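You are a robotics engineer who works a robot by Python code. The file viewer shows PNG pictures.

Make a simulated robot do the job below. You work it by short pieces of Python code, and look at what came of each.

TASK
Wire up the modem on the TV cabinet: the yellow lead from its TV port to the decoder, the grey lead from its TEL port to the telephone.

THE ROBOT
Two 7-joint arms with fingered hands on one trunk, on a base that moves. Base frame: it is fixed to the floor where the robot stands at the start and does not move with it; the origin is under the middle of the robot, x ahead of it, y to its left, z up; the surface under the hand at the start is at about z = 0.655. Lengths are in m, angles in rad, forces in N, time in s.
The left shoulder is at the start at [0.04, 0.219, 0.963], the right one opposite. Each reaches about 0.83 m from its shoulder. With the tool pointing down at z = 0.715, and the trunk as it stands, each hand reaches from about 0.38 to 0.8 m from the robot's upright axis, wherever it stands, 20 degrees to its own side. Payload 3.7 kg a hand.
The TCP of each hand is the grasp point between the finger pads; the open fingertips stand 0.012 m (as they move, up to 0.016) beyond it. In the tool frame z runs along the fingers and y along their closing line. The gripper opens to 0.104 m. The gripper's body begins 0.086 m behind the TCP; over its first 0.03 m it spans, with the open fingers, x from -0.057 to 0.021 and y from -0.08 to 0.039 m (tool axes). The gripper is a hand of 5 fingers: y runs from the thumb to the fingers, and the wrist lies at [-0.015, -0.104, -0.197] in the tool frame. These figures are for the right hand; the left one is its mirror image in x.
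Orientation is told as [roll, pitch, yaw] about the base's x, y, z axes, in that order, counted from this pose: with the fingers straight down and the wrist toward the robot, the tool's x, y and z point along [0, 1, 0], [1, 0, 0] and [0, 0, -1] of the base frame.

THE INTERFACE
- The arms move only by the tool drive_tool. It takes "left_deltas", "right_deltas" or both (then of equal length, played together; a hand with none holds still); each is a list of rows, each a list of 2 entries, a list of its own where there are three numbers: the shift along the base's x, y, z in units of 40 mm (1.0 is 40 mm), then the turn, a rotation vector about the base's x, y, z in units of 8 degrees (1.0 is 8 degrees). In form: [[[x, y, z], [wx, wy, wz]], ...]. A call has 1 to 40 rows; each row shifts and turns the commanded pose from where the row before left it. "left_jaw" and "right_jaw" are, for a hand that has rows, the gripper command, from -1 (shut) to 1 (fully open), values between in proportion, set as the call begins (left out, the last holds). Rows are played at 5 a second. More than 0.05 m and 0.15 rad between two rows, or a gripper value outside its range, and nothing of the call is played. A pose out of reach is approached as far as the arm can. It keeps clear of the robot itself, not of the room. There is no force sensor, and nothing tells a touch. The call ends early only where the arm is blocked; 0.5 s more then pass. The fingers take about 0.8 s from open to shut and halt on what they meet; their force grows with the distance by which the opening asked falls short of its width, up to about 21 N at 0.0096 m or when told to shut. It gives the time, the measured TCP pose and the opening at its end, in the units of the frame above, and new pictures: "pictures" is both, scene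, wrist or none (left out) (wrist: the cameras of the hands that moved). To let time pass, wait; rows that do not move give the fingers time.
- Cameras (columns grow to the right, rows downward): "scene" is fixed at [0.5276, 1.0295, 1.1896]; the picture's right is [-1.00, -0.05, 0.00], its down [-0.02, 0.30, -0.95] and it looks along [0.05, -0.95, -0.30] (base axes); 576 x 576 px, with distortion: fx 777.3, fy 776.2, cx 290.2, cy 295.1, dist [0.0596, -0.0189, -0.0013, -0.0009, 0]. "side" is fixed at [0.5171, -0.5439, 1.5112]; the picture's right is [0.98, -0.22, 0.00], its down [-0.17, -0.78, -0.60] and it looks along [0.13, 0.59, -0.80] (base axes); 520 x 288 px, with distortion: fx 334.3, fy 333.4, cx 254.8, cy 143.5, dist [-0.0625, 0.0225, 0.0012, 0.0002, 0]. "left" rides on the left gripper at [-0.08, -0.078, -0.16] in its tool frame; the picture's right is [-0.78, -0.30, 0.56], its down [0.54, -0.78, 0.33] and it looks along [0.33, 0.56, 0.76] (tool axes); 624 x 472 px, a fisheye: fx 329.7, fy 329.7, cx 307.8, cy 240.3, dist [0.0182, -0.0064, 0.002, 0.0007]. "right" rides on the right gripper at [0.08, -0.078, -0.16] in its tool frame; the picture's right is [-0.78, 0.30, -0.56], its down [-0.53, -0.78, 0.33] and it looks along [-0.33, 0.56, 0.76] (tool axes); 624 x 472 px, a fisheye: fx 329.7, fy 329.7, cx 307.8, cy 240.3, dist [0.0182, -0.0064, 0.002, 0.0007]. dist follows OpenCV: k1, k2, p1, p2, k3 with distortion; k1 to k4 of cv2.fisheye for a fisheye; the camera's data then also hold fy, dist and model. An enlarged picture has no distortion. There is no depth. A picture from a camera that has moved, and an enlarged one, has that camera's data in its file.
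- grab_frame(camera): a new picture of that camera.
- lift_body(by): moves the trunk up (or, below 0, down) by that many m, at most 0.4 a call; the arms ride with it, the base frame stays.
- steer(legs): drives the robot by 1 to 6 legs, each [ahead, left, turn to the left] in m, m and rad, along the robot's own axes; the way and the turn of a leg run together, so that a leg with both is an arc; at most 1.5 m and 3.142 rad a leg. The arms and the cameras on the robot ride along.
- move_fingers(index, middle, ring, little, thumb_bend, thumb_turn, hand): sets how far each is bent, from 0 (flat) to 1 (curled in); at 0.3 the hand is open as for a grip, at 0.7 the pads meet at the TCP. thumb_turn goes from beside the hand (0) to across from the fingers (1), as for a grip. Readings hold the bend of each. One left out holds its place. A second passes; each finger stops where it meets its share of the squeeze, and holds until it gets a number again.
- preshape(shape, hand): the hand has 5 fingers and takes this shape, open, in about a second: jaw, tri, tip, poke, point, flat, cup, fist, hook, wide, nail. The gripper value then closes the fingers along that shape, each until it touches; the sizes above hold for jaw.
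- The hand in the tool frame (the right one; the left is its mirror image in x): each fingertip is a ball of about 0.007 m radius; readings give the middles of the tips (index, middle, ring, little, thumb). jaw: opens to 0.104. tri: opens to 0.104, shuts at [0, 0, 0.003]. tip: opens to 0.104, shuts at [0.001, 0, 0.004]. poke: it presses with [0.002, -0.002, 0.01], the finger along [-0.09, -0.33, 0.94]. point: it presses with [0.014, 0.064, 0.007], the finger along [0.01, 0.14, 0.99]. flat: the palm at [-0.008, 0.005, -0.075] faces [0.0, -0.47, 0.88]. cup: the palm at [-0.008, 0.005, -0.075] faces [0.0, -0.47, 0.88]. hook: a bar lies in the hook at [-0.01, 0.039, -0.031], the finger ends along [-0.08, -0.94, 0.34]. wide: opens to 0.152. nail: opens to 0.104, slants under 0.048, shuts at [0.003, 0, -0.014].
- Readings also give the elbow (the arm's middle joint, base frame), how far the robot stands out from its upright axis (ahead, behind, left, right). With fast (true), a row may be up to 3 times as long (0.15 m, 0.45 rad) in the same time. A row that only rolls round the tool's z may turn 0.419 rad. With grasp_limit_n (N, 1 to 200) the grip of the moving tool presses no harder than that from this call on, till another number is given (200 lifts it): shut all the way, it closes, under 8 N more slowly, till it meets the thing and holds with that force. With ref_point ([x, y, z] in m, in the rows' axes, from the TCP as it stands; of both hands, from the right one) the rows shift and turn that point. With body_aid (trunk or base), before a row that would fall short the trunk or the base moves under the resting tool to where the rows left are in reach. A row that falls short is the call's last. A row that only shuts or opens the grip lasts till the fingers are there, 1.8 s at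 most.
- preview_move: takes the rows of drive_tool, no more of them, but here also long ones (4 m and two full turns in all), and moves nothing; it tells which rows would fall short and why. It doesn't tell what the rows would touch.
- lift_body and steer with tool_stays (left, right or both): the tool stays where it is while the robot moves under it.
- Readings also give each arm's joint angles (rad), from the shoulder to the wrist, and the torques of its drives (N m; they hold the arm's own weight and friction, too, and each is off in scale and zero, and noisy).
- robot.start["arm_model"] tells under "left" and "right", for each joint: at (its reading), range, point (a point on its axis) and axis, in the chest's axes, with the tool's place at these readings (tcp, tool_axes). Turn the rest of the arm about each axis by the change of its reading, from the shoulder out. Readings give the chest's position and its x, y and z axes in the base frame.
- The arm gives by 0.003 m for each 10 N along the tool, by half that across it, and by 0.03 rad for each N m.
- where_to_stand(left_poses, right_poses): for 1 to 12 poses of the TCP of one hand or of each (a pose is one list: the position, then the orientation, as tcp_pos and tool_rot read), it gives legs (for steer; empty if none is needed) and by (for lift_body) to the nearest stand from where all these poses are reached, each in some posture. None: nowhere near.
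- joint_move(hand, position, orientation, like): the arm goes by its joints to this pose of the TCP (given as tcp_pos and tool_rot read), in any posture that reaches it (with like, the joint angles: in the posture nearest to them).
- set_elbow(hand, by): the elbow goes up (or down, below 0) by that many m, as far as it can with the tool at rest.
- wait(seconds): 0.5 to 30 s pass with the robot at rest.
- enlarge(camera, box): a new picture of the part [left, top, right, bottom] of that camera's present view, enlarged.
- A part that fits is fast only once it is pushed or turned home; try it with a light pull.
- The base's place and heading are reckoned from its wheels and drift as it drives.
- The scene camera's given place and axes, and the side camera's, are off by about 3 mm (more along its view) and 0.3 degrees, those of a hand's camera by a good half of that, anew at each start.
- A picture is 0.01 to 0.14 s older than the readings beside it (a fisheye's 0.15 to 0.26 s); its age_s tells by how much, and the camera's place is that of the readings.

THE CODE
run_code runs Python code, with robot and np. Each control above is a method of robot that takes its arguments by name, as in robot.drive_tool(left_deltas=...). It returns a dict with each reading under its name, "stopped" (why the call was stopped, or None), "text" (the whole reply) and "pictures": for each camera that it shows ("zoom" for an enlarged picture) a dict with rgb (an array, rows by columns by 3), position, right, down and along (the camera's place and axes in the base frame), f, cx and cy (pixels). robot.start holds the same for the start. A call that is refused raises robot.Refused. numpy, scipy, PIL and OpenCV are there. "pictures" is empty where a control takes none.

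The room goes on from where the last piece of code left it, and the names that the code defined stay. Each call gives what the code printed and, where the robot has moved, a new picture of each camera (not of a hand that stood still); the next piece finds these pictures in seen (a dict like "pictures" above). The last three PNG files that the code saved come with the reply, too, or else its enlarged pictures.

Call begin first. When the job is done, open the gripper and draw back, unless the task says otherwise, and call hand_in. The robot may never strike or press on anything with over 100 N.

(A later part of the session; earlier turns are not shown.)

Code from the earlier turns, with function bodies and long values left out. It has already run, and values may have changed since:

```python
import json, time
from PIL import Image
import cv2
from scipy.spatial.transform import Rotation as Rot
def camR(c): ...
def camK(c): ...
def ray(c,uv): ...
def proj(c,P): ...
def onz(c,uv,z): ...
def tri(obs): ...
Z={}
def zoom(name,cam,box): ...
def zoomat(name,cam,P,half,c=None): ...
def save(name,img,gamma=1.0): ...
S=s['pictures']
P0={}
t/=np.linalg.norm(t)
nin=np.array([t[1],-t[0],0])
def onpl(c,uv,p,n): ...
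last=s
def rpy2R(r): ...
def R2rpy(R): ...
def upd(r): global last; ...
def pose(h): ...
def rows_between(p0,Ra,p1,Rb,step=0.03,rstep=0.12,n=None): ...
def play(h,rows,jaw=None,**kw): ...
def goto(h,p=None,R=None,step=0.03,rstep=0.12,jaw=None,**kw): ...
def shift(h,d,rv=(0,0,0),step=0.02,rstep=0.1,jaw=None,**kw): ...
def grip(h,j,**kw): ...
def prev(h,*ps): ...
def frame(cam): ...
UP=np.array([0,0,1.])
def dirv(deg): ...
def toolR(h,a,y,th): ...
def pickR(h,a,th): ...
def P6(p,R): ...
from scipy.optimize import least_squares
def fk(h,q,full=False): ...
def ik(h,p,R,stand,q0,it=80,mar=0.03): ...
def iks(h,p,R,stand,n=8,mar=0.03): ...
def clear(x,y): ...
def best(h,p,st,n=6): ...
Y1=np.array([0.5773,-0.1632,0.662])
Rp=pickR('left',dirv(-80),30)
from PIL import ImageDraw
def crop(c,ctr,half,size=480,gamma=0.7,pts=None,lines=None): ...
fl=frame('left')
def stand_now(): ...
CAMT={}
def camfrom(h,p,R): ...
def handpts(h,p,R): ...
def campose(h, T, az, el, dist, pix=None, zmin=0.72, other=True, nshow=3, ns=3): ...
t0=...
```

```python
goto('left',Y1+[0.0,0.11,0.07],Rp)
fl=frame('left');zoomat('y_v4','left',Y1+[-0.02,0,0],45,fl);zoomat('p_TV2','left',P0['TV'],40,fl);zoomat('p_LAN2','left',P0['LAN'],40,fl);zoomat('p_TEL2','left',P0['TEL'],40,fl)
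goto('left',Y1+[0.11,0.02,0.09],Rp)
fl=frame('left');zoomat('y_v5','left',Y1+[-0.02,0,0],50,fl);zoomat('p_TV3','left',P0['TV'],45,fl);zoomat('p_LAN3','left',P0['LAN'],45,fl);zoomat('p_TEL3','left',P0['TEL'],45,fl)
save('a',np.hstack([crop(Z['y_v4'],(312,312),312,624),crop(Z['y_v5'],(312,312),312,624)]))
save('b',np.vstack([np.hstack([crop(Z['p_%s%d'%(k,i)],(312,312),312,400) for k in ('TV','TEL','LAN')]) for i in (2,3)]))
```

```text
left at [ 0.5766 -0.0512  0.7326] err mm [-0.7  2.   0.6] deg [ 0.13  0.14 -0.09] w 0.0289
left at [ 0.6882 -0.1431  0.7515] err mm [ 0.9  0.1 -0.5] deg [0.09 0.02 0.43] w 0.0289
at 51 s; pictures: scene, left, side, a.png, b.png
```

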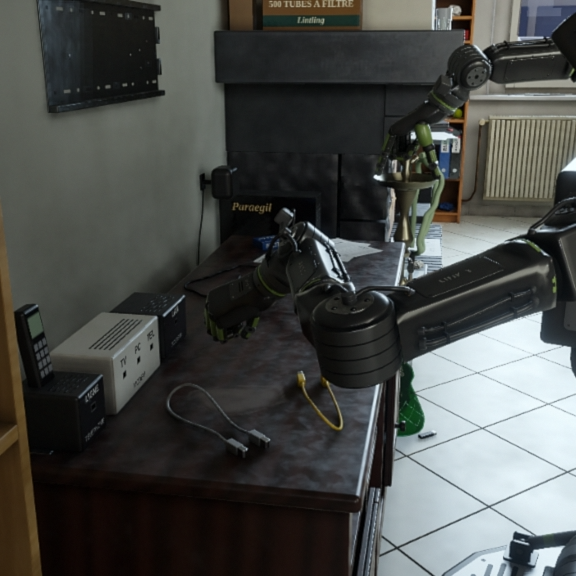

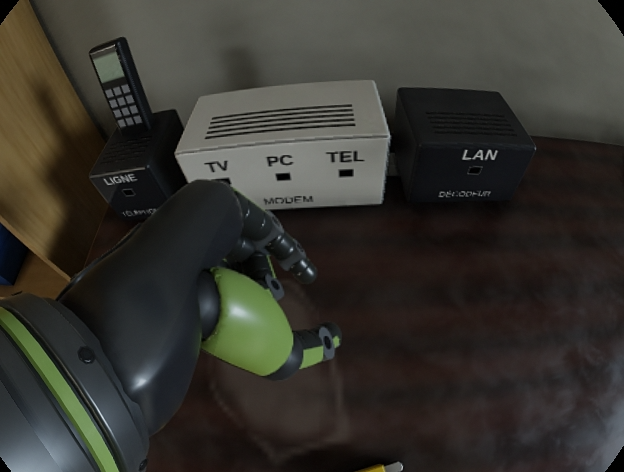

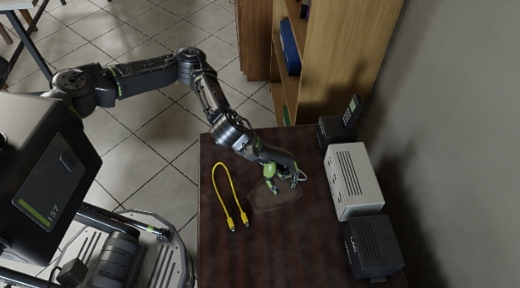

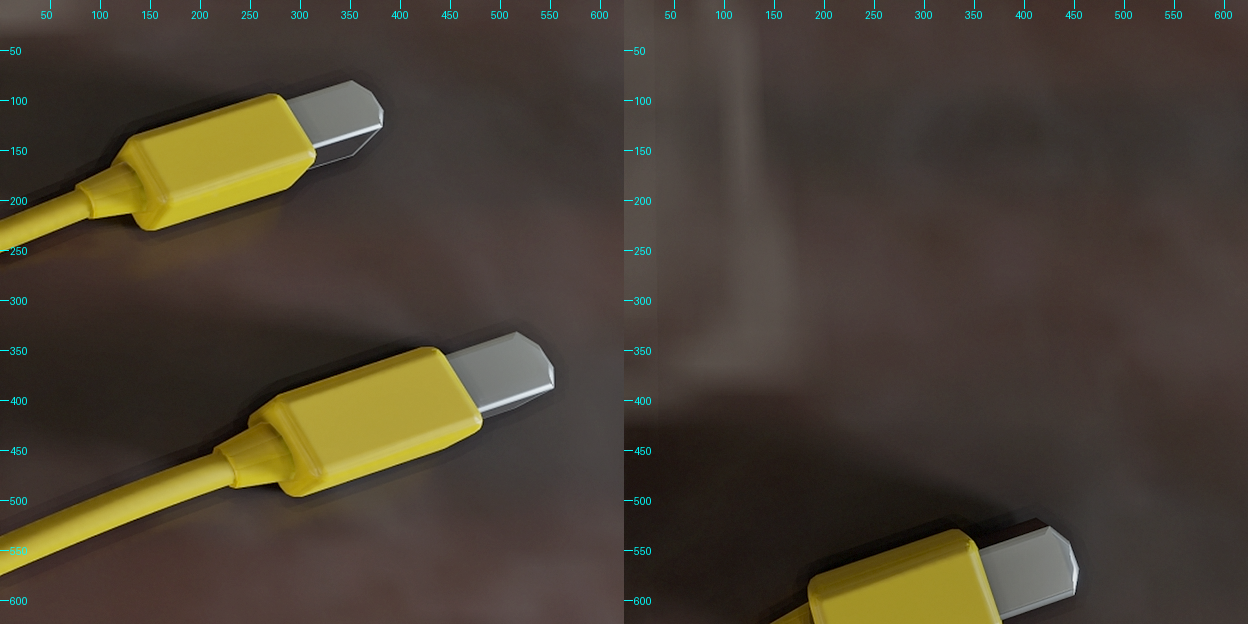

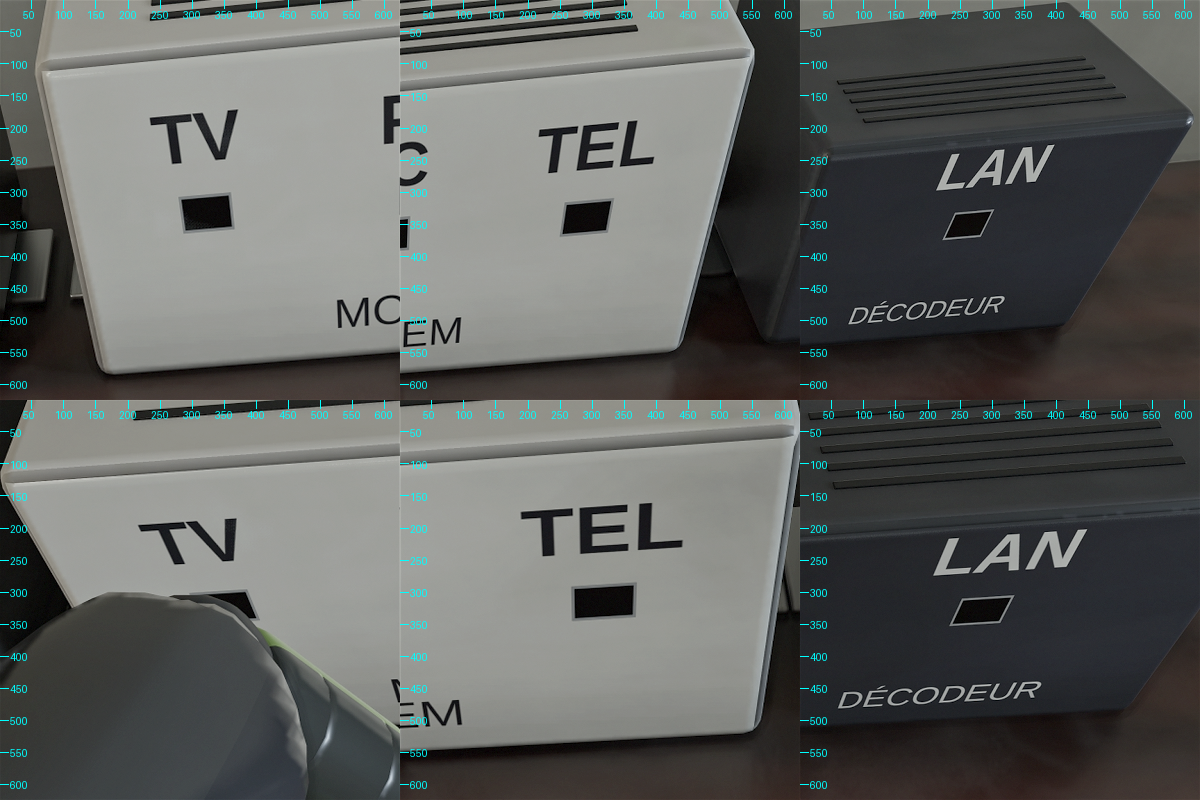

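```python
obs={'Y1far':dict(y_v1=(224,149),y_v2=(384.5,124.5),y_v3=(396.5,190),y_v4=(351.5,80),y_v5=(426,526)),
'Y1near':dict(y_v1=(256,166),y_v2=(398,162),y_v3=(410.5,228),y_v4=(382,126),y_v5=(451,594)),
'Y2far':dict(y_v1=(393,240.5),y_v2=(458.5,330.5),y_v3=(471.5,397),y_v4=(516.5,331.5)),
'Y2near':dict(y_v1=(428,259),y_v2=(475,373),y_v3=(489,442),y_v4=(553,387))}
PT={}
for k,o in obs.items():
    PT[k],e=tri([(Z[n],u) for n,u in o.items()]);print(k,PT[k],e)
def portquad(c,guess,rad=70):
    g=cv2.cvtColor(c['rgb'],cv2.COLOR_RGB2GRAY).astype(np.float32);g=cv2.GaussianBlur(g,(0,0),0.8)
    x,y=int(guess[0]),int(guess[1]);v0=np.median(g[y-3:y+4,x-3:x+4]);hi=np.percentile(g[max(0,y-rad):y+rad,max(0,x-rad):x+rad],97)
    m=(g<v0+0.45*(hi-v0)).astype(np.uint8);n,lab=cv2.connectedComponents(m,connectivity=4);m=(lab==lab[y,x]).astype(np.uint8)
    ys,xs=np.nonzero(m);ct=max(cv2.findContours(m,cv2.RETR_EXTERNAL,cv2.CHAIN_APPROX_NONE)[0],key=len)
    q=cv2.approxPolyDP(ct,6,True)[:,0]
    return np.array([xs.mean(),ys.mean()]),q,m.sum()
G={'TV':{1:(364,355),2:(322,333)},'TEL':{1:(330,343),2:(292,339),3:(318,315)},'LAN':{1:(292,353),2:(262,350),3:(283,329)}}
P1={}
for k,o in G.items():
    ob=[]
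    for i,g in o.items():
        c=Z['p_%s%d'%(k,i)];u,q,ar=portquad(c,g);ob.append((c,u));print(k,i,u,len(q),ar)
    P1[k],e=tri(ob);print(k,P1[k],e)
    c=ob[0][0];q=np.array([onpl(c,u,P1[k],nin) for u in portquad(c,ob[0][1])[1]]);print(np.round(np.c_[(q-P1[k])@t,q[:,2]-P1[k][2]]*1000,1).tolist())
```

```text
Y1far [ 0.5825 -0.1833  0.6707] [1.0, 1.1, 0.4, 0.8, 0.9]
Y1near [ 0.5747 -0.1844  0.6709] [0.9, 1.0, 0.5, 0.8, 0.9]
Y2far [ 0.5437 -0.1892  0.6694] [0.7, 1.3, 0.5, 0.3]
Y2near [ 0.5361 -0.1905  0.6692] [0.8, 1.3, 0.5, 0.1]
TV 1 [364.0937 353.2326] 4 3181
TV 2 [322.3293 331.8284] 4 3677
TV [ 0.8476 -0.0683  0.7064] [0.8, 0.8]
[[-6.2, 3.5], [6.7, 3.5], [6.8, -5.4], [-6.3, -5.4]]
TEL 1 [330.6905 342.0861] 4 4133
TEL 2 [290.6158 338.8477] 4 3178
TEL 3 [317.7534 314.2663] 4 4314
TEL [ 0.831  -0.1876  0.7069] [0.8, 0.8, 0.4]
[[-6.2, 3.4], [6.6, 3.6], [6.8, -5.1], [-5.9, -5.4]]
LAN 1 [290.4456 352.456 ] 4 3191
LAN 2 [261.7673 350.0714] 4 1947
LAN 3 [282.6041 328.178 ] 4 2657
LAN [ 0.8136 -0.3164  0.7074] [1.0, 0.8, 0.8]
[[-6.0, 3.2], [6.6, 3.3], [6.6, -5.3], [-5.9, -5.3]]
at 51 s; pictures: none, as the robot has not moved
```

```python
for nm,e in [('y_v4',[(135,136),(276,93)]),('y_v4',[(313,147),(381,125)]),('y_v1',[(152,257),(195,186)]),('y_v3',[(343,207),(396.5,190)])]:
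    a,b=[onz(Z[nm],u,0.6705) for u in e];print(nm,np.degrees(np.arctan2(*(b-a)[[1,0]])),np.linalg.norm(b-a))
CMD={}
def go(h,p=None,R=None,step=0.03,rstep=0.12,jaw=None,settle=True,**kw):
    p0,Ra=CMD.get(h) or pose(h);p=p0 if p is None else np.array(p,float);R=Ra if R is None else R
    r=play(h,rows_between(p0,Ra,p,R,step,rstep),jaw,**kw)
    if settle: upd(robot.wait(seconds=0.5))
    p1,R1=pose(h);CMD[h]=(p,R)
    if r.get('stopped') or np.linalg.norm(p1-p)>0.008: CMD[h]=(p1,R1);print('!! off target',r['text'][:300])
    print(h,'at',p1,'err mm',np.round((p1-p)*1000,1),'deg',np.round(np.degrees(Rot.from_matrix(R1@R.T).as_rotvec()),2),'w',last[h+'_width'])
    return r
def circ(c,P,r):
    d=P-c['position'];d/=np.linalg.norm(d);u=np.cross(d,[0.3,0.2,1]);u/=np.linalg.norm(u);v=np.cross(d,u)
    return proj(c,[P+r*(np.cos(a)*u+np.sin(a)*v) for a in np.linspace(0,2*np.pi,40)])
def tips(h):
    p,R=pose(h);return p+np.array(last[h+'_fingertips'])@R.T
aY=dirv(-81.5);Rp=pickR('left',aY,30)
pin=np.array([0.5786,-0.1838,0.6645])-0.0235*aY
go('left',pin-0.004*Rp[:,2]+[0,0,0.025],Rp,jaw=-0.55)
c=zoomat('y_v6','left',pin+[0,0,0.015],60);T=tips('left');print(last['left_fingertips'])
save('a',crop(c,(312,312),312,800,lines=[(circ(c,T[0],0.007),(255,0,0)),(circ(c,T[4],0.007),(255,0,0))],pts=proj(c,[PT['Y1far'],PT['Y1near']])))
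c=zoomat('t','scene',pin,50,S['scene']);save('b',c,0.7)
c=zoomat('t','side',pin,30,S['side']);save('c',c,0.7)
```

```text
y_v4 -82.09948572349377 0.023268712195287977
y_v4 -81.3518399963181 0.011213552836493154
y_v1 -82.40537730213504 0.021892762896002345
y_v3 -81.23942235796808 0.01082582221229672
left at [ 0.5743 -0.16    0.6948] err mm [-0.5 -1.4  1.8] deg [ 0.27 -0.02  0.04] w 0.0216
[[-0.0004, 0.019, 0.0049], [0.0091, -0.0043, -0.0466], [0.0252, -0.0073, -0.0543], [0.0353, -0.0078, -0.0624], [0.0004, -0.0198, 0.0029]]
at 53 s; pictures: scene, left, side, a.png, b.png, c.png
```

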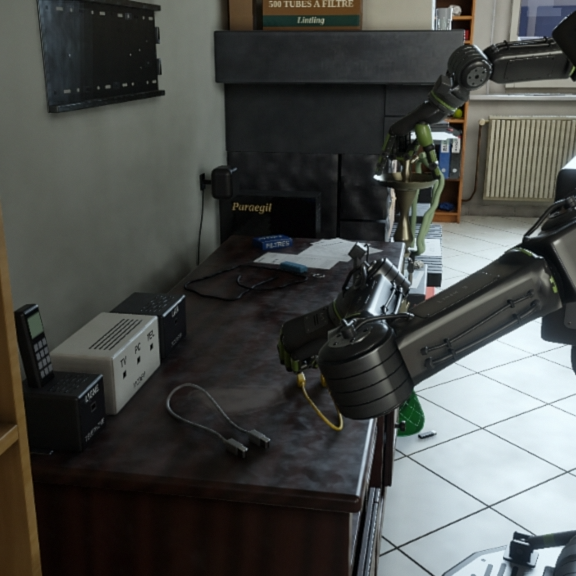

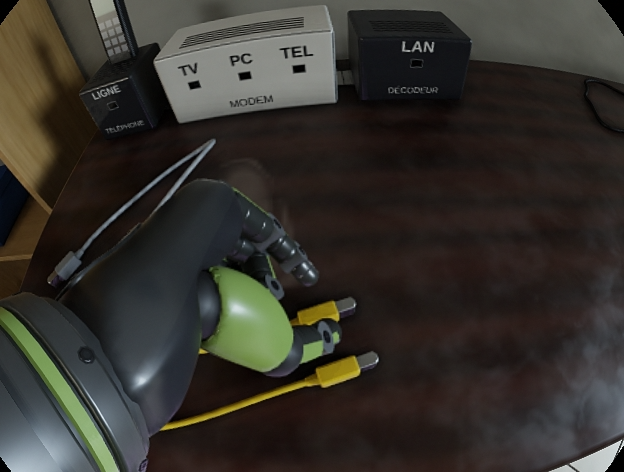

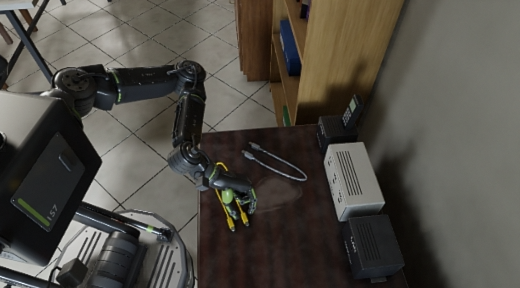

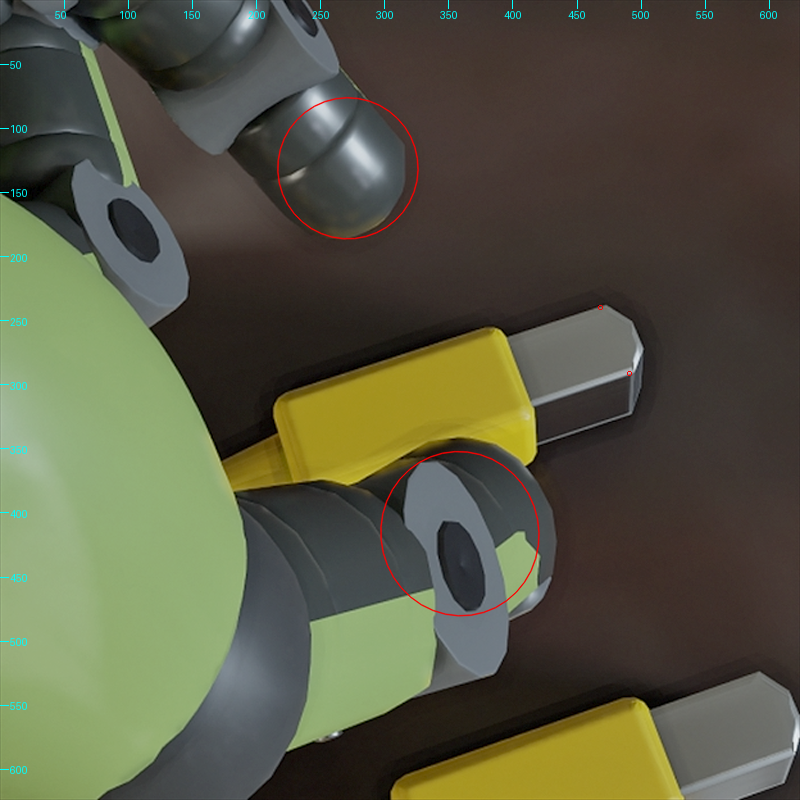

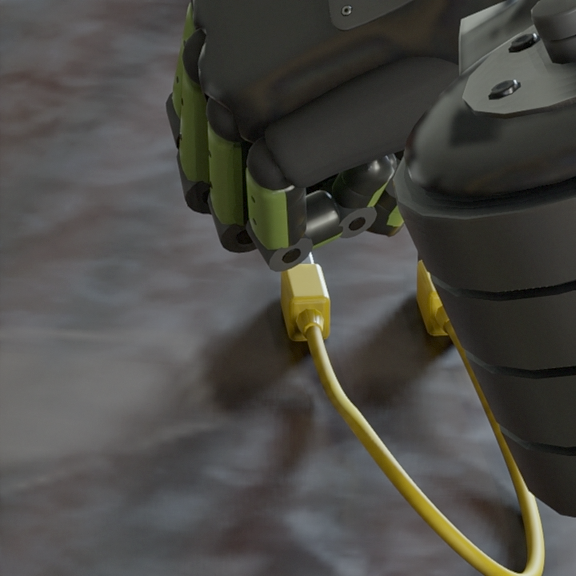

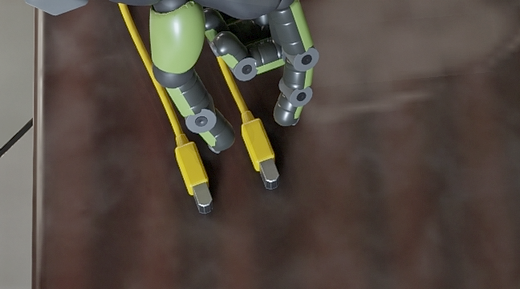

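```python
def servo(h,p,R,n=3,tol=0.0007,step=0.01,**kw):
    for i in range(n):
        p0,Ra=pose(h);e=np.array(p)-p0;rv=Rot.from_matrix(R@Ra.T).as_rotvec()
        if i and np.linalg.norm(e)<tol and np.linalg.norm(rv)<0.008: break
        g=1 if i==0 else 0.8
        r=shift(h,e*g,rv*g,step=step,**kw);upd(robot.wait(seconds=0.5))
        p1,R1=pose(h);print(h,'at',p1,'err mm',np.round((p1-p)*1000,1),'deg',np.round(np.degrees(Rot.from_matrix(R1@R.T).as_rotvec()),2))
        if r.get('stopped'): break
    CMD[h]=(np.array(p),R)
pin[2]=0.6655
servo('left',pin-0.004*Rp[:,2]+[0,0,0.008],Rp,n=2)
servo('left',pin-0.004*Rp[:,2],Rp,n=2,step=0.004)
c=zoomat('y_v7','left',pin,60);T=tips('left');print(last['left_fingertips'],T[[0,4]],last['left_joint torques'])
save('a',crop(c,(312,312),312,800,lines=[(circ(c,T[0],0.007),(255,0,0)),(circ(c,T[4],0.007),(255,0,0))],pts=proj(c,[PT['Y1far'],PT['Y1near']])))
c=zoomat('t','side',pin,25,S['side']);save('c',c,0.7)
```

```text
left at [ 0.5743 -0.1591  0.6758] err mm [-0.5 -0.5 -1.2] deg [-0.19 -0.03  0.04]
left at [ 0.575  -0.1599  0.6762] err mm [ 0.2 -1.3 -0.8] deg [-0.19 -0.03  0.04]
left at [ 0.5741 -0.1568  0.6688] err mm [-0.7  1.8 -0.2] deg [ 0.27 -0.02  0.04]
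left at [ 0.5741 -0.1577  0.6683] err mm [-0.7  0.9 -0.7] deg [-0.19 -0.03 -0.02]
[[-0.0004, 0.019, 0.0049], [0.0091, -0.0043, -0.0466], [0.0252, -0.0073, -0.0543], [0.0353, -0.0078, -0.0624], [0.0004, -0.0198, 0.0029]] [[ 0.5933 -0.1577  0.6643]
 [ 0.5547 -0.1617  0.6656]] [10.68, 3.02, 5.35, 1.64, -0.74, 0.04, 0.05]
at 58 s; pictures: scene, left, side, a.png, c.png
```

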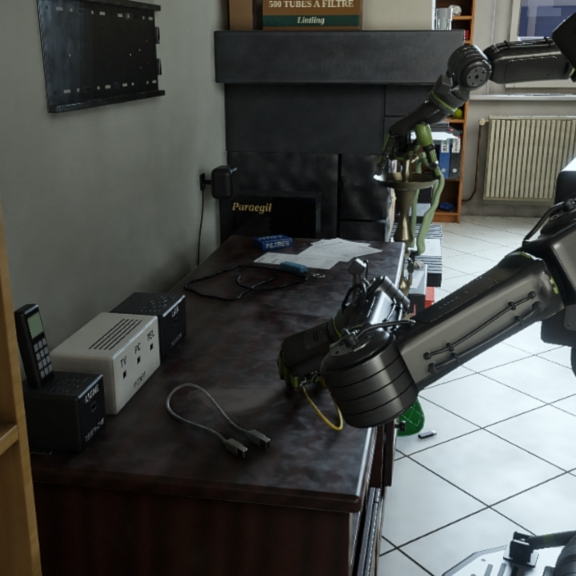

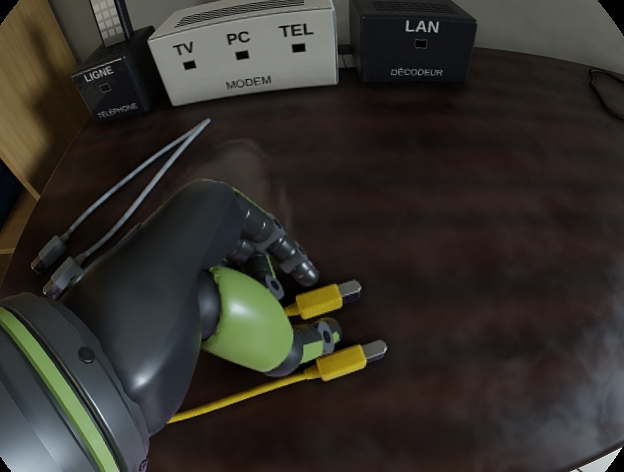

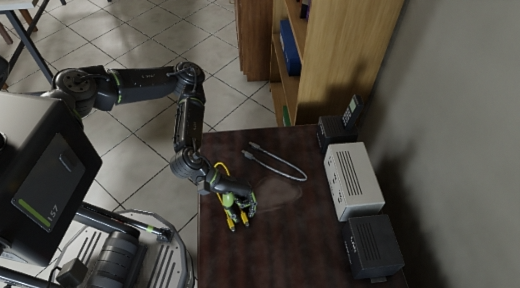

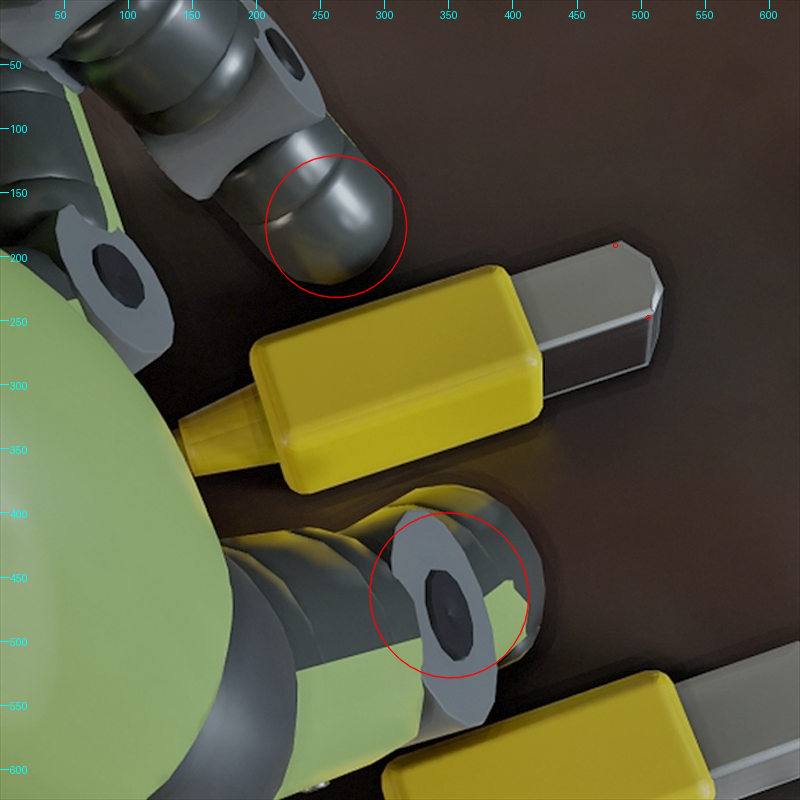

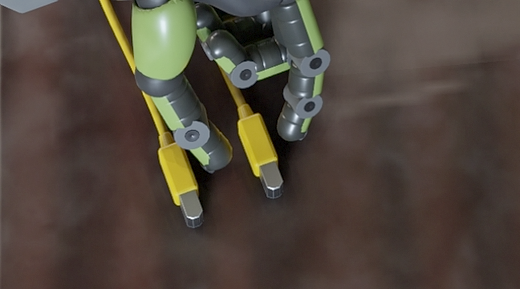

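```python
grip('left',-1,grasp_limit_n=6)
c=zoomat('y_v8','left',pin,60);save('a',crop(c,(312,312),312,624))
grip('left',-1,grasp_limit_n=200)
upd(robot.wait(seconds=0.5))
c=zoomat('y_v9','left',pin,60);save('b',crop(c,(312,312),312,624))
c=zoomat('t','side',pin,25,S['side']);save('c',c,0.7)
```

```text
left width 0.007 bend [0.65, 0.96, 0.98, 0.99, 0.68, 1.0] 
 tips [[-0.0012, 0.0119, 0.0039], [0.0085, -0.0041, -0.0512], [0.0251, -0.0076, -0.0603], [0.0366, -0.0089, -0.0661], [0.0002, -0.0101, 0.0031]]
left width 0.0071 bend [0.67, 1.0, 1.0, 1.0, 0.68, 1.0] 
 tips [[-0.0019, 0.0108, 0.0038], [0.0082, -0.0037, -0.0584], [0.0246, -0.0058, -0.0636], [0.0372, -0.0059, -0.0696], [0.0008, -0.0091, 0.0033]]
at 60 s; pictures: scene, left, side, a.png, b.png, c.png
```

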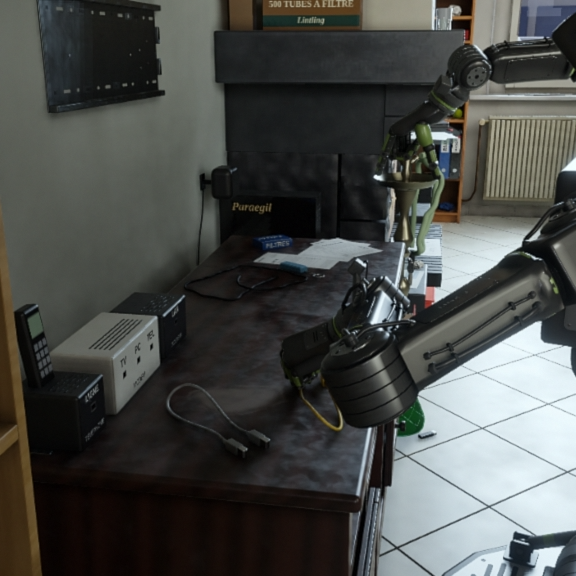

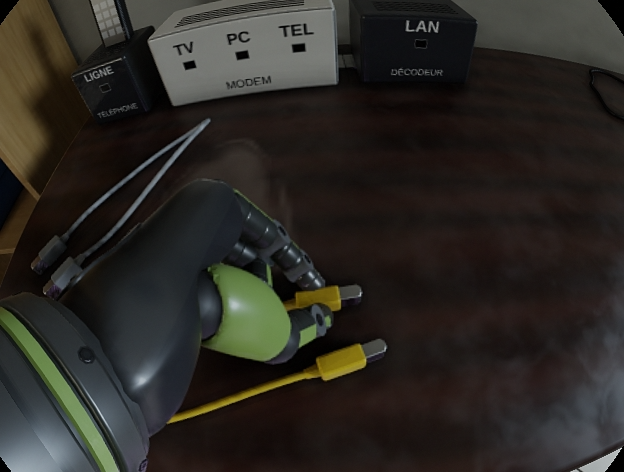

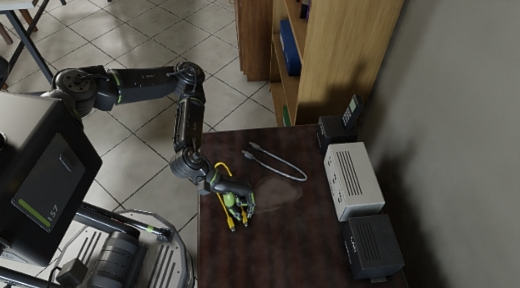

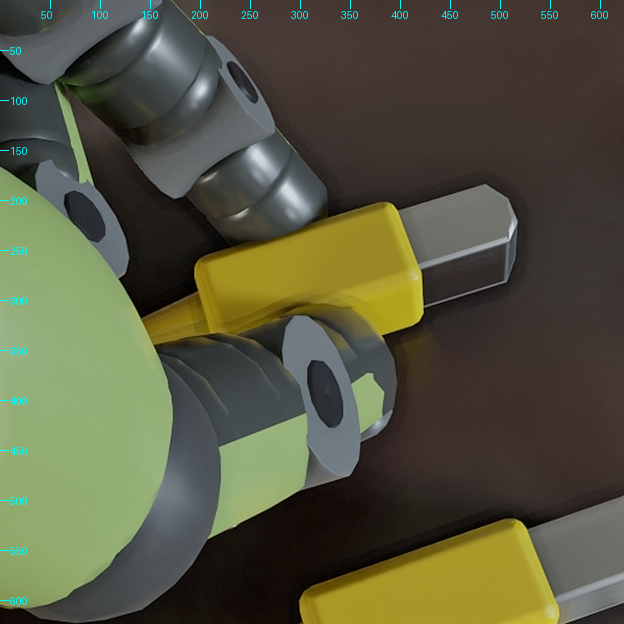

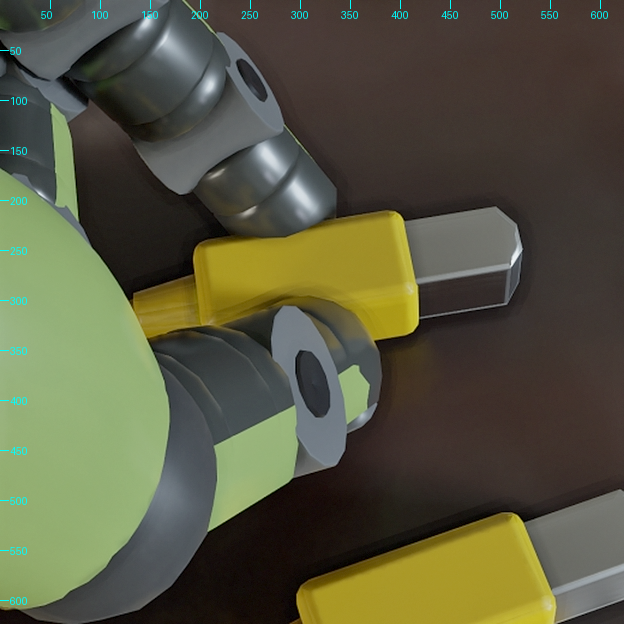

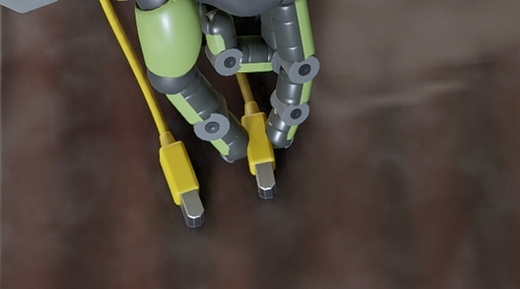

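```python
from scipy.spatial import ConvexHull
from scipy.ndimage import map_coordinates,gaussian_filter
DIM=dict(L=25.5,W=7.25,N=5.5,r=1.3,l=11.2,lt=13.6,w=6.0,n=4.0,nt=1.6,wt=5.8)
_sp=np.array([[np.cos(e)*np.cos(a),np.cos(e)*np.sin(a),np.sin(e)] for e in np.radians([0,30,60,90]) for a in np.radians([0,30,60,90])])
def bodypts(D):
    return np.concatenate([(np.array([D['L']/2,D['W'],D['N']])-D['r']+D['r']*_sp)*[i,j,k]+[-D['L']/2,0,0] for i in(1,-1) for j in(1,-1) for k in(1,-1)])/1000
def nosepts(D):
    return np.array([[x,j*w,k*n] for x,w,n in [(0,D['w'],D['n']),(D['l'],D['w'],D['n']),(D['lt'],D['wt'],D['nt'])] for j,k in [(1,1),(1,-1),(-1,-1),(-1,1)]])/1000
NE=[(0,4),(1,5),(2,6),(3,7),(4,5),(5,6),(6,7),(7,4),(4,8),(5,9),(6,10),(7,11),(8,9),(9,10),(10,11),(11,8)]
def pluglines(c,p,R,D=None,col=(255,0,0)):
    D=D or DIM
    b=proj(c,p+bodypts(D)@R.T);h=ConvexHull(b).vertices;L=[(b[np.r_[h,h[0]]],col)]
    X=p+nosepts(D)@R.T;n=proj(c,X);H=ConvexHull(X)
    vis=[set(sx) for sx,eq in zip(H.simplices,H.equations) if eq[:3]@c['position']+eq[3]>0]
    L+=[(n[[i,j]],(0,255,0)) for i,j in NE if any(i in v and j in v for v in vis)]
    return L
def plugR(a,w):
    a=np.array(a,float)/np.linalg.norm(a);w=np.array(w,float);w=w-a*(a@w);w/=np.linalg.norm(w);return np.array([a,w,np.cross(a,w)]).T
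# yellow silhouette points of the body, for a fit
def yellowmask(c):
    hsv=cv2.cvtColor(c['rgb'],cv2.COLOR_RGB2HSV);return ((hsv[...,0]>18)&(hsv[...,0]<34)&(hsv[...,1]>150)&(hsv[...,2]>60)).astype(np.uint8)
Rg=plugR(aY,UP);pg=np.array([0.5786,-0.1838,0.6645])-0.0112*aY
def hulldist(poly,pts):
    H=ConvexHull(poly);return (pts@H.equations[:,:2].T+H.equations[:,2]).max(1)
# manual outline points: body / nose
OB={'y_v7':dict(b=[(215,255),(290,233),(370,208),(198,285),(207,330),(222,375),(260,379),(330,358),(405,334),(388,206),(238,385),(421,321)],n=[(420,207),(470,191),(484,186),(507,199),(518,224),(508,285),(470,297),(435,308)]),
    'y_v4':dict(b=[(160,127),(260,96),(125,146),(180,222),(270,194),(300,176),(150,231),(278,93)],n=[(300,96),(351.5,80),(371,91),(383,112),(383,126),(353,155),(320,165)]),
    'y_v1':dict(b=[(160,241),(188,194),(210,274),(235,233),(199,184),(243,211),(149,264),(196,292)],n=[(210,173),(224,149),(239,148),(251,154),(260.5,171.5),(247,194)])}
keys=['L','W','N','l','lt','w','n','nt']
def res(x):
    D={**DIM,**dict(zip(keys,x[:8]))};R=Rot.from_euler('z',x[8]).as_matrix()@Rg;out=[]
    for i,(nm,o) in enumerate(OB.items()):
        p=pg+np.r_[x[9+2*i:11+2*i],0]/1000;c=Z[nm]
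        out+=list(hulldist(proj(c,p+bodypts(D)@R.T),np.array(o['b'],float)))+list(hulldist(proj(c,p+nosepts(D)@R.T),np.array(o['n'],float)))
    return np.r_[out,(x[:8]-[DIM[k] for k in keys])*0.5]
f=least_squares(res,np.r_[[DIM[k] for k in keys],np.zeros(7)],diff_step=None,x_scale=np.r_[np.ones(8),0.02,np.ones(6)])
print(dict(zip(keys,f.x[:8].round(2))),f.x[8:],np.abs(f.fun).mean())
D={**DIM,**dict(zip(keys,f.x[:8]))};R=Rot.from_euler('z',f.x[8]).as_matrix()@Rg
save('a',np.hstack([crop(Z[nm],ct,hf,560,lines=pluglines(Z[nm],pg+np.r_[f.x[9+2*i:11+2*i],0]/1000,R,D)) for i,(nm,ct,hf) in enumerate([('y_v7',(355,290),180),('y_v4',(245,155),160),('y_v1',(205,220),90)])]))
```

```text
{'L': np.float64(25.33), 'W': np.float64(7.31), 'N': np.float64(5.77), 'l': np.float64(11.56), 'lt': np.float64(13.93), 'w': np.float64(6.1), 'n': np.float64(3.97), 'nt': np.float64(0.57)} [-0.0112  0.7331 -0.5315  0.6187  0.6011  0.5498  0.7899] 0.5712547556565835
at 60 s; pictures: a.png
```

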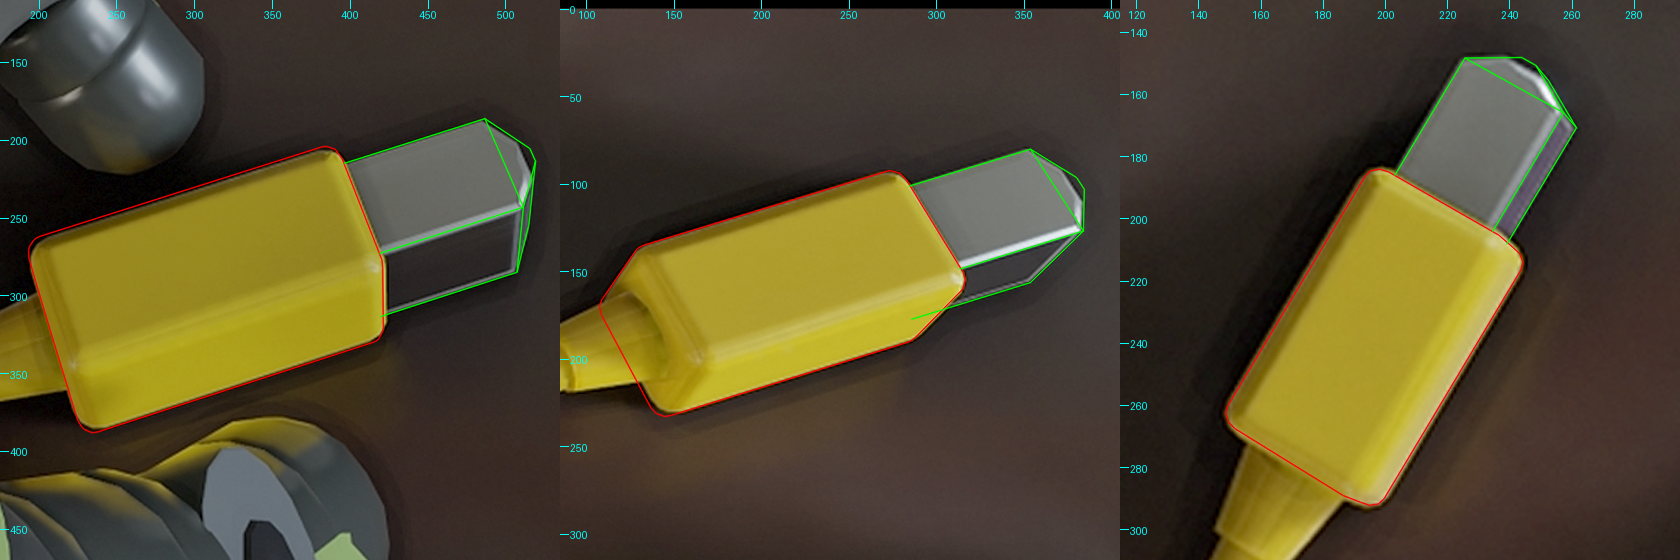

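```python
DIM.update(L=25.2,W=7.25,N=5.7,l=11.4,lt=13.6,w=6.05,n=3.95,nt=1.6,wt=5.8)
HB={'left':[262,240,382,360],'right':[234,240,354,360]}
Z['h0']=zoom('t','left',HB['left'])
p,R=CMD['left'];go('left',p+[0,0,0.02],R,step=0.008)
Z['h1']=zoom('t','left',HB['left'])
go('left',p+[0.02,0.02,0.07],R,step=0.015)
Z['h2']=zoom('t','left',HB['left']);print(last['left_fingertips'])
save('a',np.hstack([crop(Z[k],(350,290),200,520) for k in ('h0','h1','h2')]))
```

```text
left at [ 0.5731 -0.1588  0.6886] err mm [-1.7 -0.2 -0.4] deg [-0.19 -0.03 -0.02] w 0.0071
left at [ 0.5943 -0.1382  0.7394] err mm [-0.5  0.4  0.4] deg [-0.19 -0.03 -0.02] w 0.0071
[[-0.0023, 0.0099, 0.004], [0.0082, -0.0029, -0.0582], [0.0248, -0.0038, -0.0665], [0.0368, -0.0046, -0.0705], [-0.0021, -0.0089, 0.0033]]
at 64 s; pictures: scene, left, side, a.png
```

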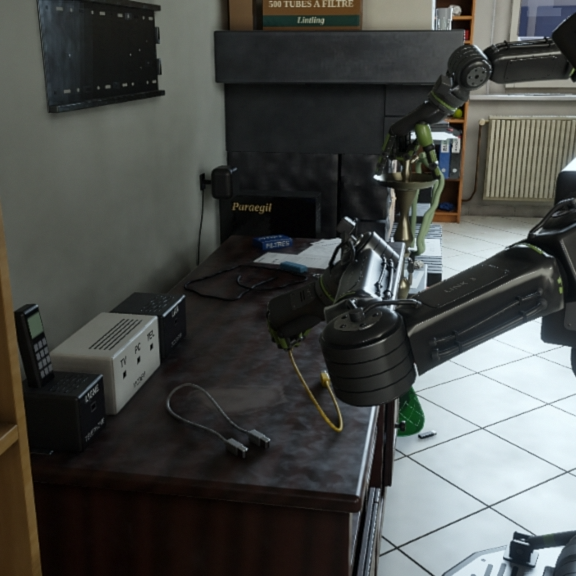

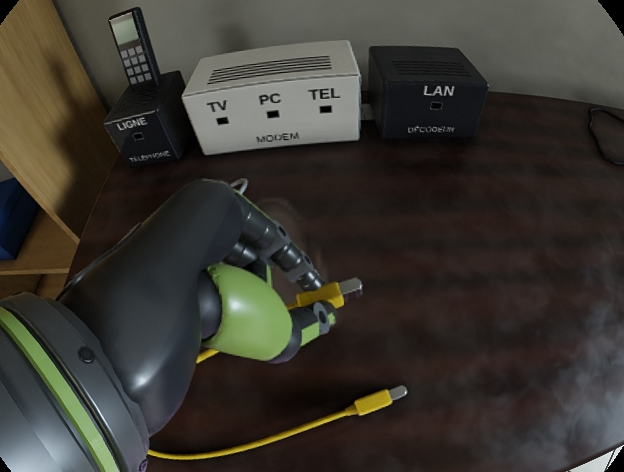

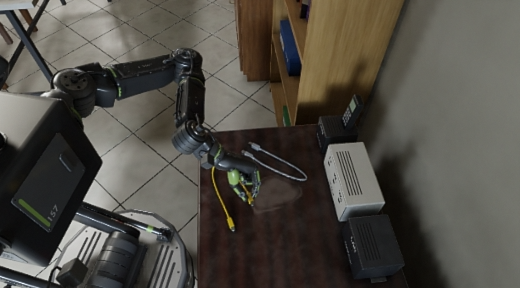

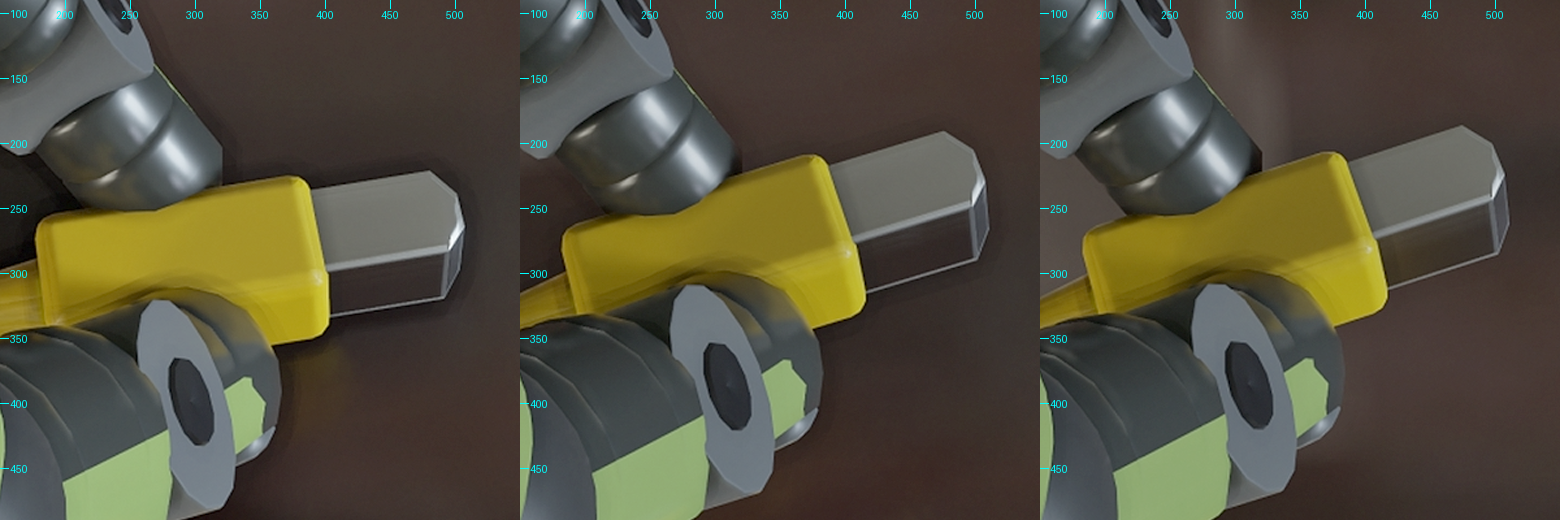

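```python
Ri=toolR('left',nin,-UP,30)
tgt=P1['TV']-0.12*nin+[0,0,0.06]
print(prev('left',(tgt,Ri),(P1['TV']-0.012*nin,Ri)))
go('left',tgt,Ri,step=0.015,rstep=0.08)
print(last['left_joint angles'],last['left_elbow'],last['left_fingertips'])
Z['h3']=zoom('t','left',HB['left'])
save('a',np.hstack([crop(Z[k],(350,290),200,520) for k in ('h2','h3')]))
```

```text
every row is in reach
left fingertips at the last pose, as now bent (base frame): [[0.84, -0.069, 0.697], [0.807, -0.015, 0.709], [0.788, -0.015, 0.71], [0.775, -0.015, 0.711], [0.84, -0.068, 0.716]]
left at [ 0.7301 -0.0521  0.7671] err mm [1.5 0.7 0.7] deg [ 0.02 -0.27  0.2 ] w 0.007
[0.785, 1.187, -0.871, 1.721, 1.712, -0.709, 2.608] [0.428, 0.3294, 0.8756] [[-0.0007, 0.0101, 0.0028], [0.0082, -0.0029, -0.0582], [0.0248, -0.0038, -0.0665], [0.0368, -0.0046, -0.0705], [-0.0012, -0.0089, 0.0035]]
at 70 s; pictures: scene, left, side, a.png
```

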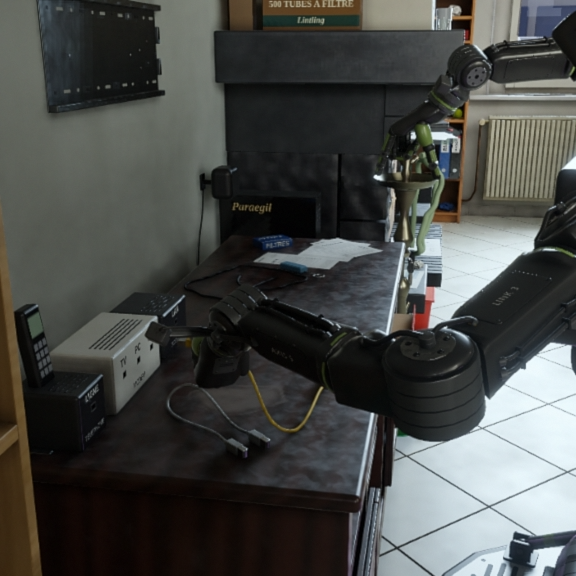

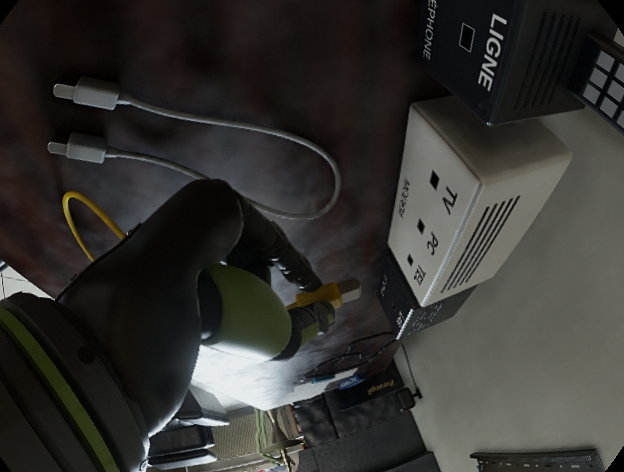

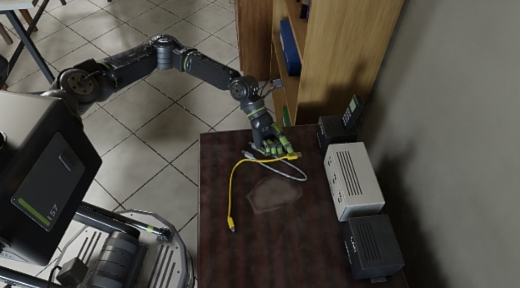

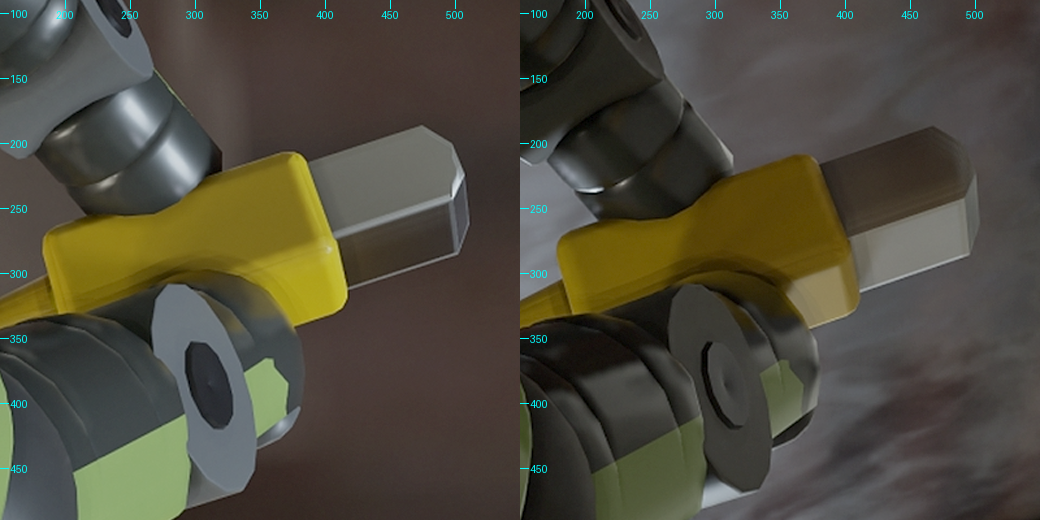

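```python
import warnings;warnings.filterwarnings('ignore')
print(last['right_joint angles'],last['chest position'])
T=P1['TV']-0.012*nin
cand={}
for az,el,d in [(200,58,0.42),(215,55,0.40),(230,55,0.40)]:
    print(az,el,d);cand[az]=campose('right',T,az,el,d,zmin=0.80,ns=1);print(len(cand[az]))
```

```text
[-0.131, 2.236, 0.469, 2.054, 1.831, -1.009, 0.812] [0.0986, -0.0821, 0.9637]
200 58 0.42
0
215 55 0.4
0
230 55 0.4
0
at 70 s; pictures: none, as the robot has not moved
```

```python
for az,el,d in [(205,52,0.47),(220,50,0.46),(215,55,0.42)]:
    print(az,el,d);cand[az]=campose('right',T,az,el,d,zmin=0.80,ns=3);print(len(cand[az]))
```

```text
205 52 0.47
7.63 [ 0.6548 -0.2223  0.9047] [ 0.2788 -0.0318 -0.0204] q [ 1.75  0.21 -1.44  1.3   1.41 -1.11  0.87] elb [ 0.31 -0.46  1.02] gap 0.18 (190, 190)
7.82 [ 0.6847 -0.2132  0.9207] [ 0.5174 -0.2203 -0.3064] q [ 1.31  0.08 -0.86  1.46  0.68 -1.31  1.08] elb [ 0.33 -0.43  0.89] gap 0.19 (170, 290)
7.98 [ 0.5904 -0.1786  0.8846] [ 0.5283  0.3275 -0.1223] q [ 1.17 -0.16 -0.49  1.39  0.79 -1.89  0.91] elb [ 0.34 -0.36  0.86] gap 0.16 (260, 120)
30
220 50 0.46
7.53 [ 0.7138 -0.2496  0.8965] [ 0.6388 -0.1387 -0.2404] q [ 1.42  0.22 -1.08  1.24  1.1  -0.97  0.97] elb [ 0.32 -0.47  0.93] gap 0.2 (170, 290)
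7.92 [ 0.6511 -0.2376  0.8711] [ 0.6262  0.2265 -0.2697] q [ 1.1  -0.2  -0.25  1.3   0.52 -1.75  0.75] elb [ 0.34 -0.35  0.84] gap 0.2 (190, 190)
9.58 [ 0.6004 -0.1687  0.8871] [ 0.9412  0.6392 -0.2738] q [ 1.98  0.28 -1.97  1.41  2.42 -0.71  1.25] elb [ 0.29 -0.47  1.08] gap 0.15 (260, 120)
21
215 55 0.42
8.25 [ 0.7542 -0.2116  0.8959] [ 0.4118 -0.2352  0.0136] q [ 1.43 -0.07 -0.88  0.88  1.03 -1.02  0.44] elb [ 0.35 -0.39  0.93] gap 0.17 (170, 290)
8.29 [ 0.6715 -0.2024  0.8601] [ 0.533   0.2495 -0.3353] q [ 1.82  0.13 -1.73  1.15  1.73 -0.95  1.21] elb [ 0.32 -0.44  1.04] gap 0.16 (190, 190)
8.45 [ 0.6458 -0.1987  0.8575] [0.4911 0.3674 0.051 ] q [ 1.71  0.03 -1.52  0.86  1.89 -1.26  0.61] elb [ 0.34 -0.41  1.01] gap 0.14 (260, 120)
12
at 70 s; pictures: none, as the robot has not moved
```

```python
_,pR,RR,*_=cand[205][0]
print(prev('right',(pR,RR)))
go('right',pR,RR,jaw=-0.6,step=0.025)
print(last['right_joint angles'],last['right_elbow'])
go('left',P1['TV']-0.062*nin+[0,0,0.004],Ri,step=0.012)
def look(tag,T,hl=60,hr=40):
    out={}
    out['L']=zoomat(tag+'L','left',T,hl);out['R']=zoomat(tag+'R','right',T,hr);out['S']=zoomat(tag+'S','side',T,24,S['side']);out['C']=zoomat(tag+'C','scene',T,48,S['scene'])
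    return out
V=look('i1',P1['TV']-0.028*nin,80,40)
save('a',np.hstack([crop(V['L'],(312,312),312,624),crop(V['R'],(312,312),312,624)]))
save('b',V['S'],0.7);save('c',V['C'],0.7)
```

```text
right hand would fall short: row 5, 6, 7 (row 5: joint 1, 2 at its end (1 is at the shoulder); short by 0.029 m and 0.035 rad; another posture of the arm reaches the last pose; with body_aid the robot looks for a place from which the rows are in reach)
right fingertips at the last pose, as now bent (base frame): [[0.713, -0.223, 0.905], [0.649, -0.244, 0.948], [0.646, -0.262, 0.951], [0.644, -0.274, 0.954], [0.595, -0.221, 0.901]]
!! off target time_s: 73.8
left_tcp_pos: [0.7305, -0.0524, 0.7671]
left_tool_rot: [-2.011, 1.566, -0.044]
left_width: 0.007
left_shape: tip
left_bend: [0.67, 1.0, 1.0, 1.0, 0.68, 1.0]
left_fingertips: [[-0.0007, 0.0101, 0.0028], [0.0082, -0.0029, -0.0582], [0.0248, -0.0038, -0.0665], [0.0368, -0.0046, -0.0705], [
right at [ 0.5572 -0.3259  0.9251] err mm [ -97.6 -103.6   20.4] deg [-5.39  2.01 -7.75] w 0.0206
[-1.133, 2.557, 1.491, 1.724, 1.524, -1.152, 1.028] [0.2165, -0.5432, 1.0785]
left at [ 0.7875 -0.0598  0.7119] err mm [1.4 0.5 1.5] deg [-0.02 -0.33  0.14] w 0.007
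at 77 s; pictures: scene, right, left, side, a.png, b.png, c.png
```

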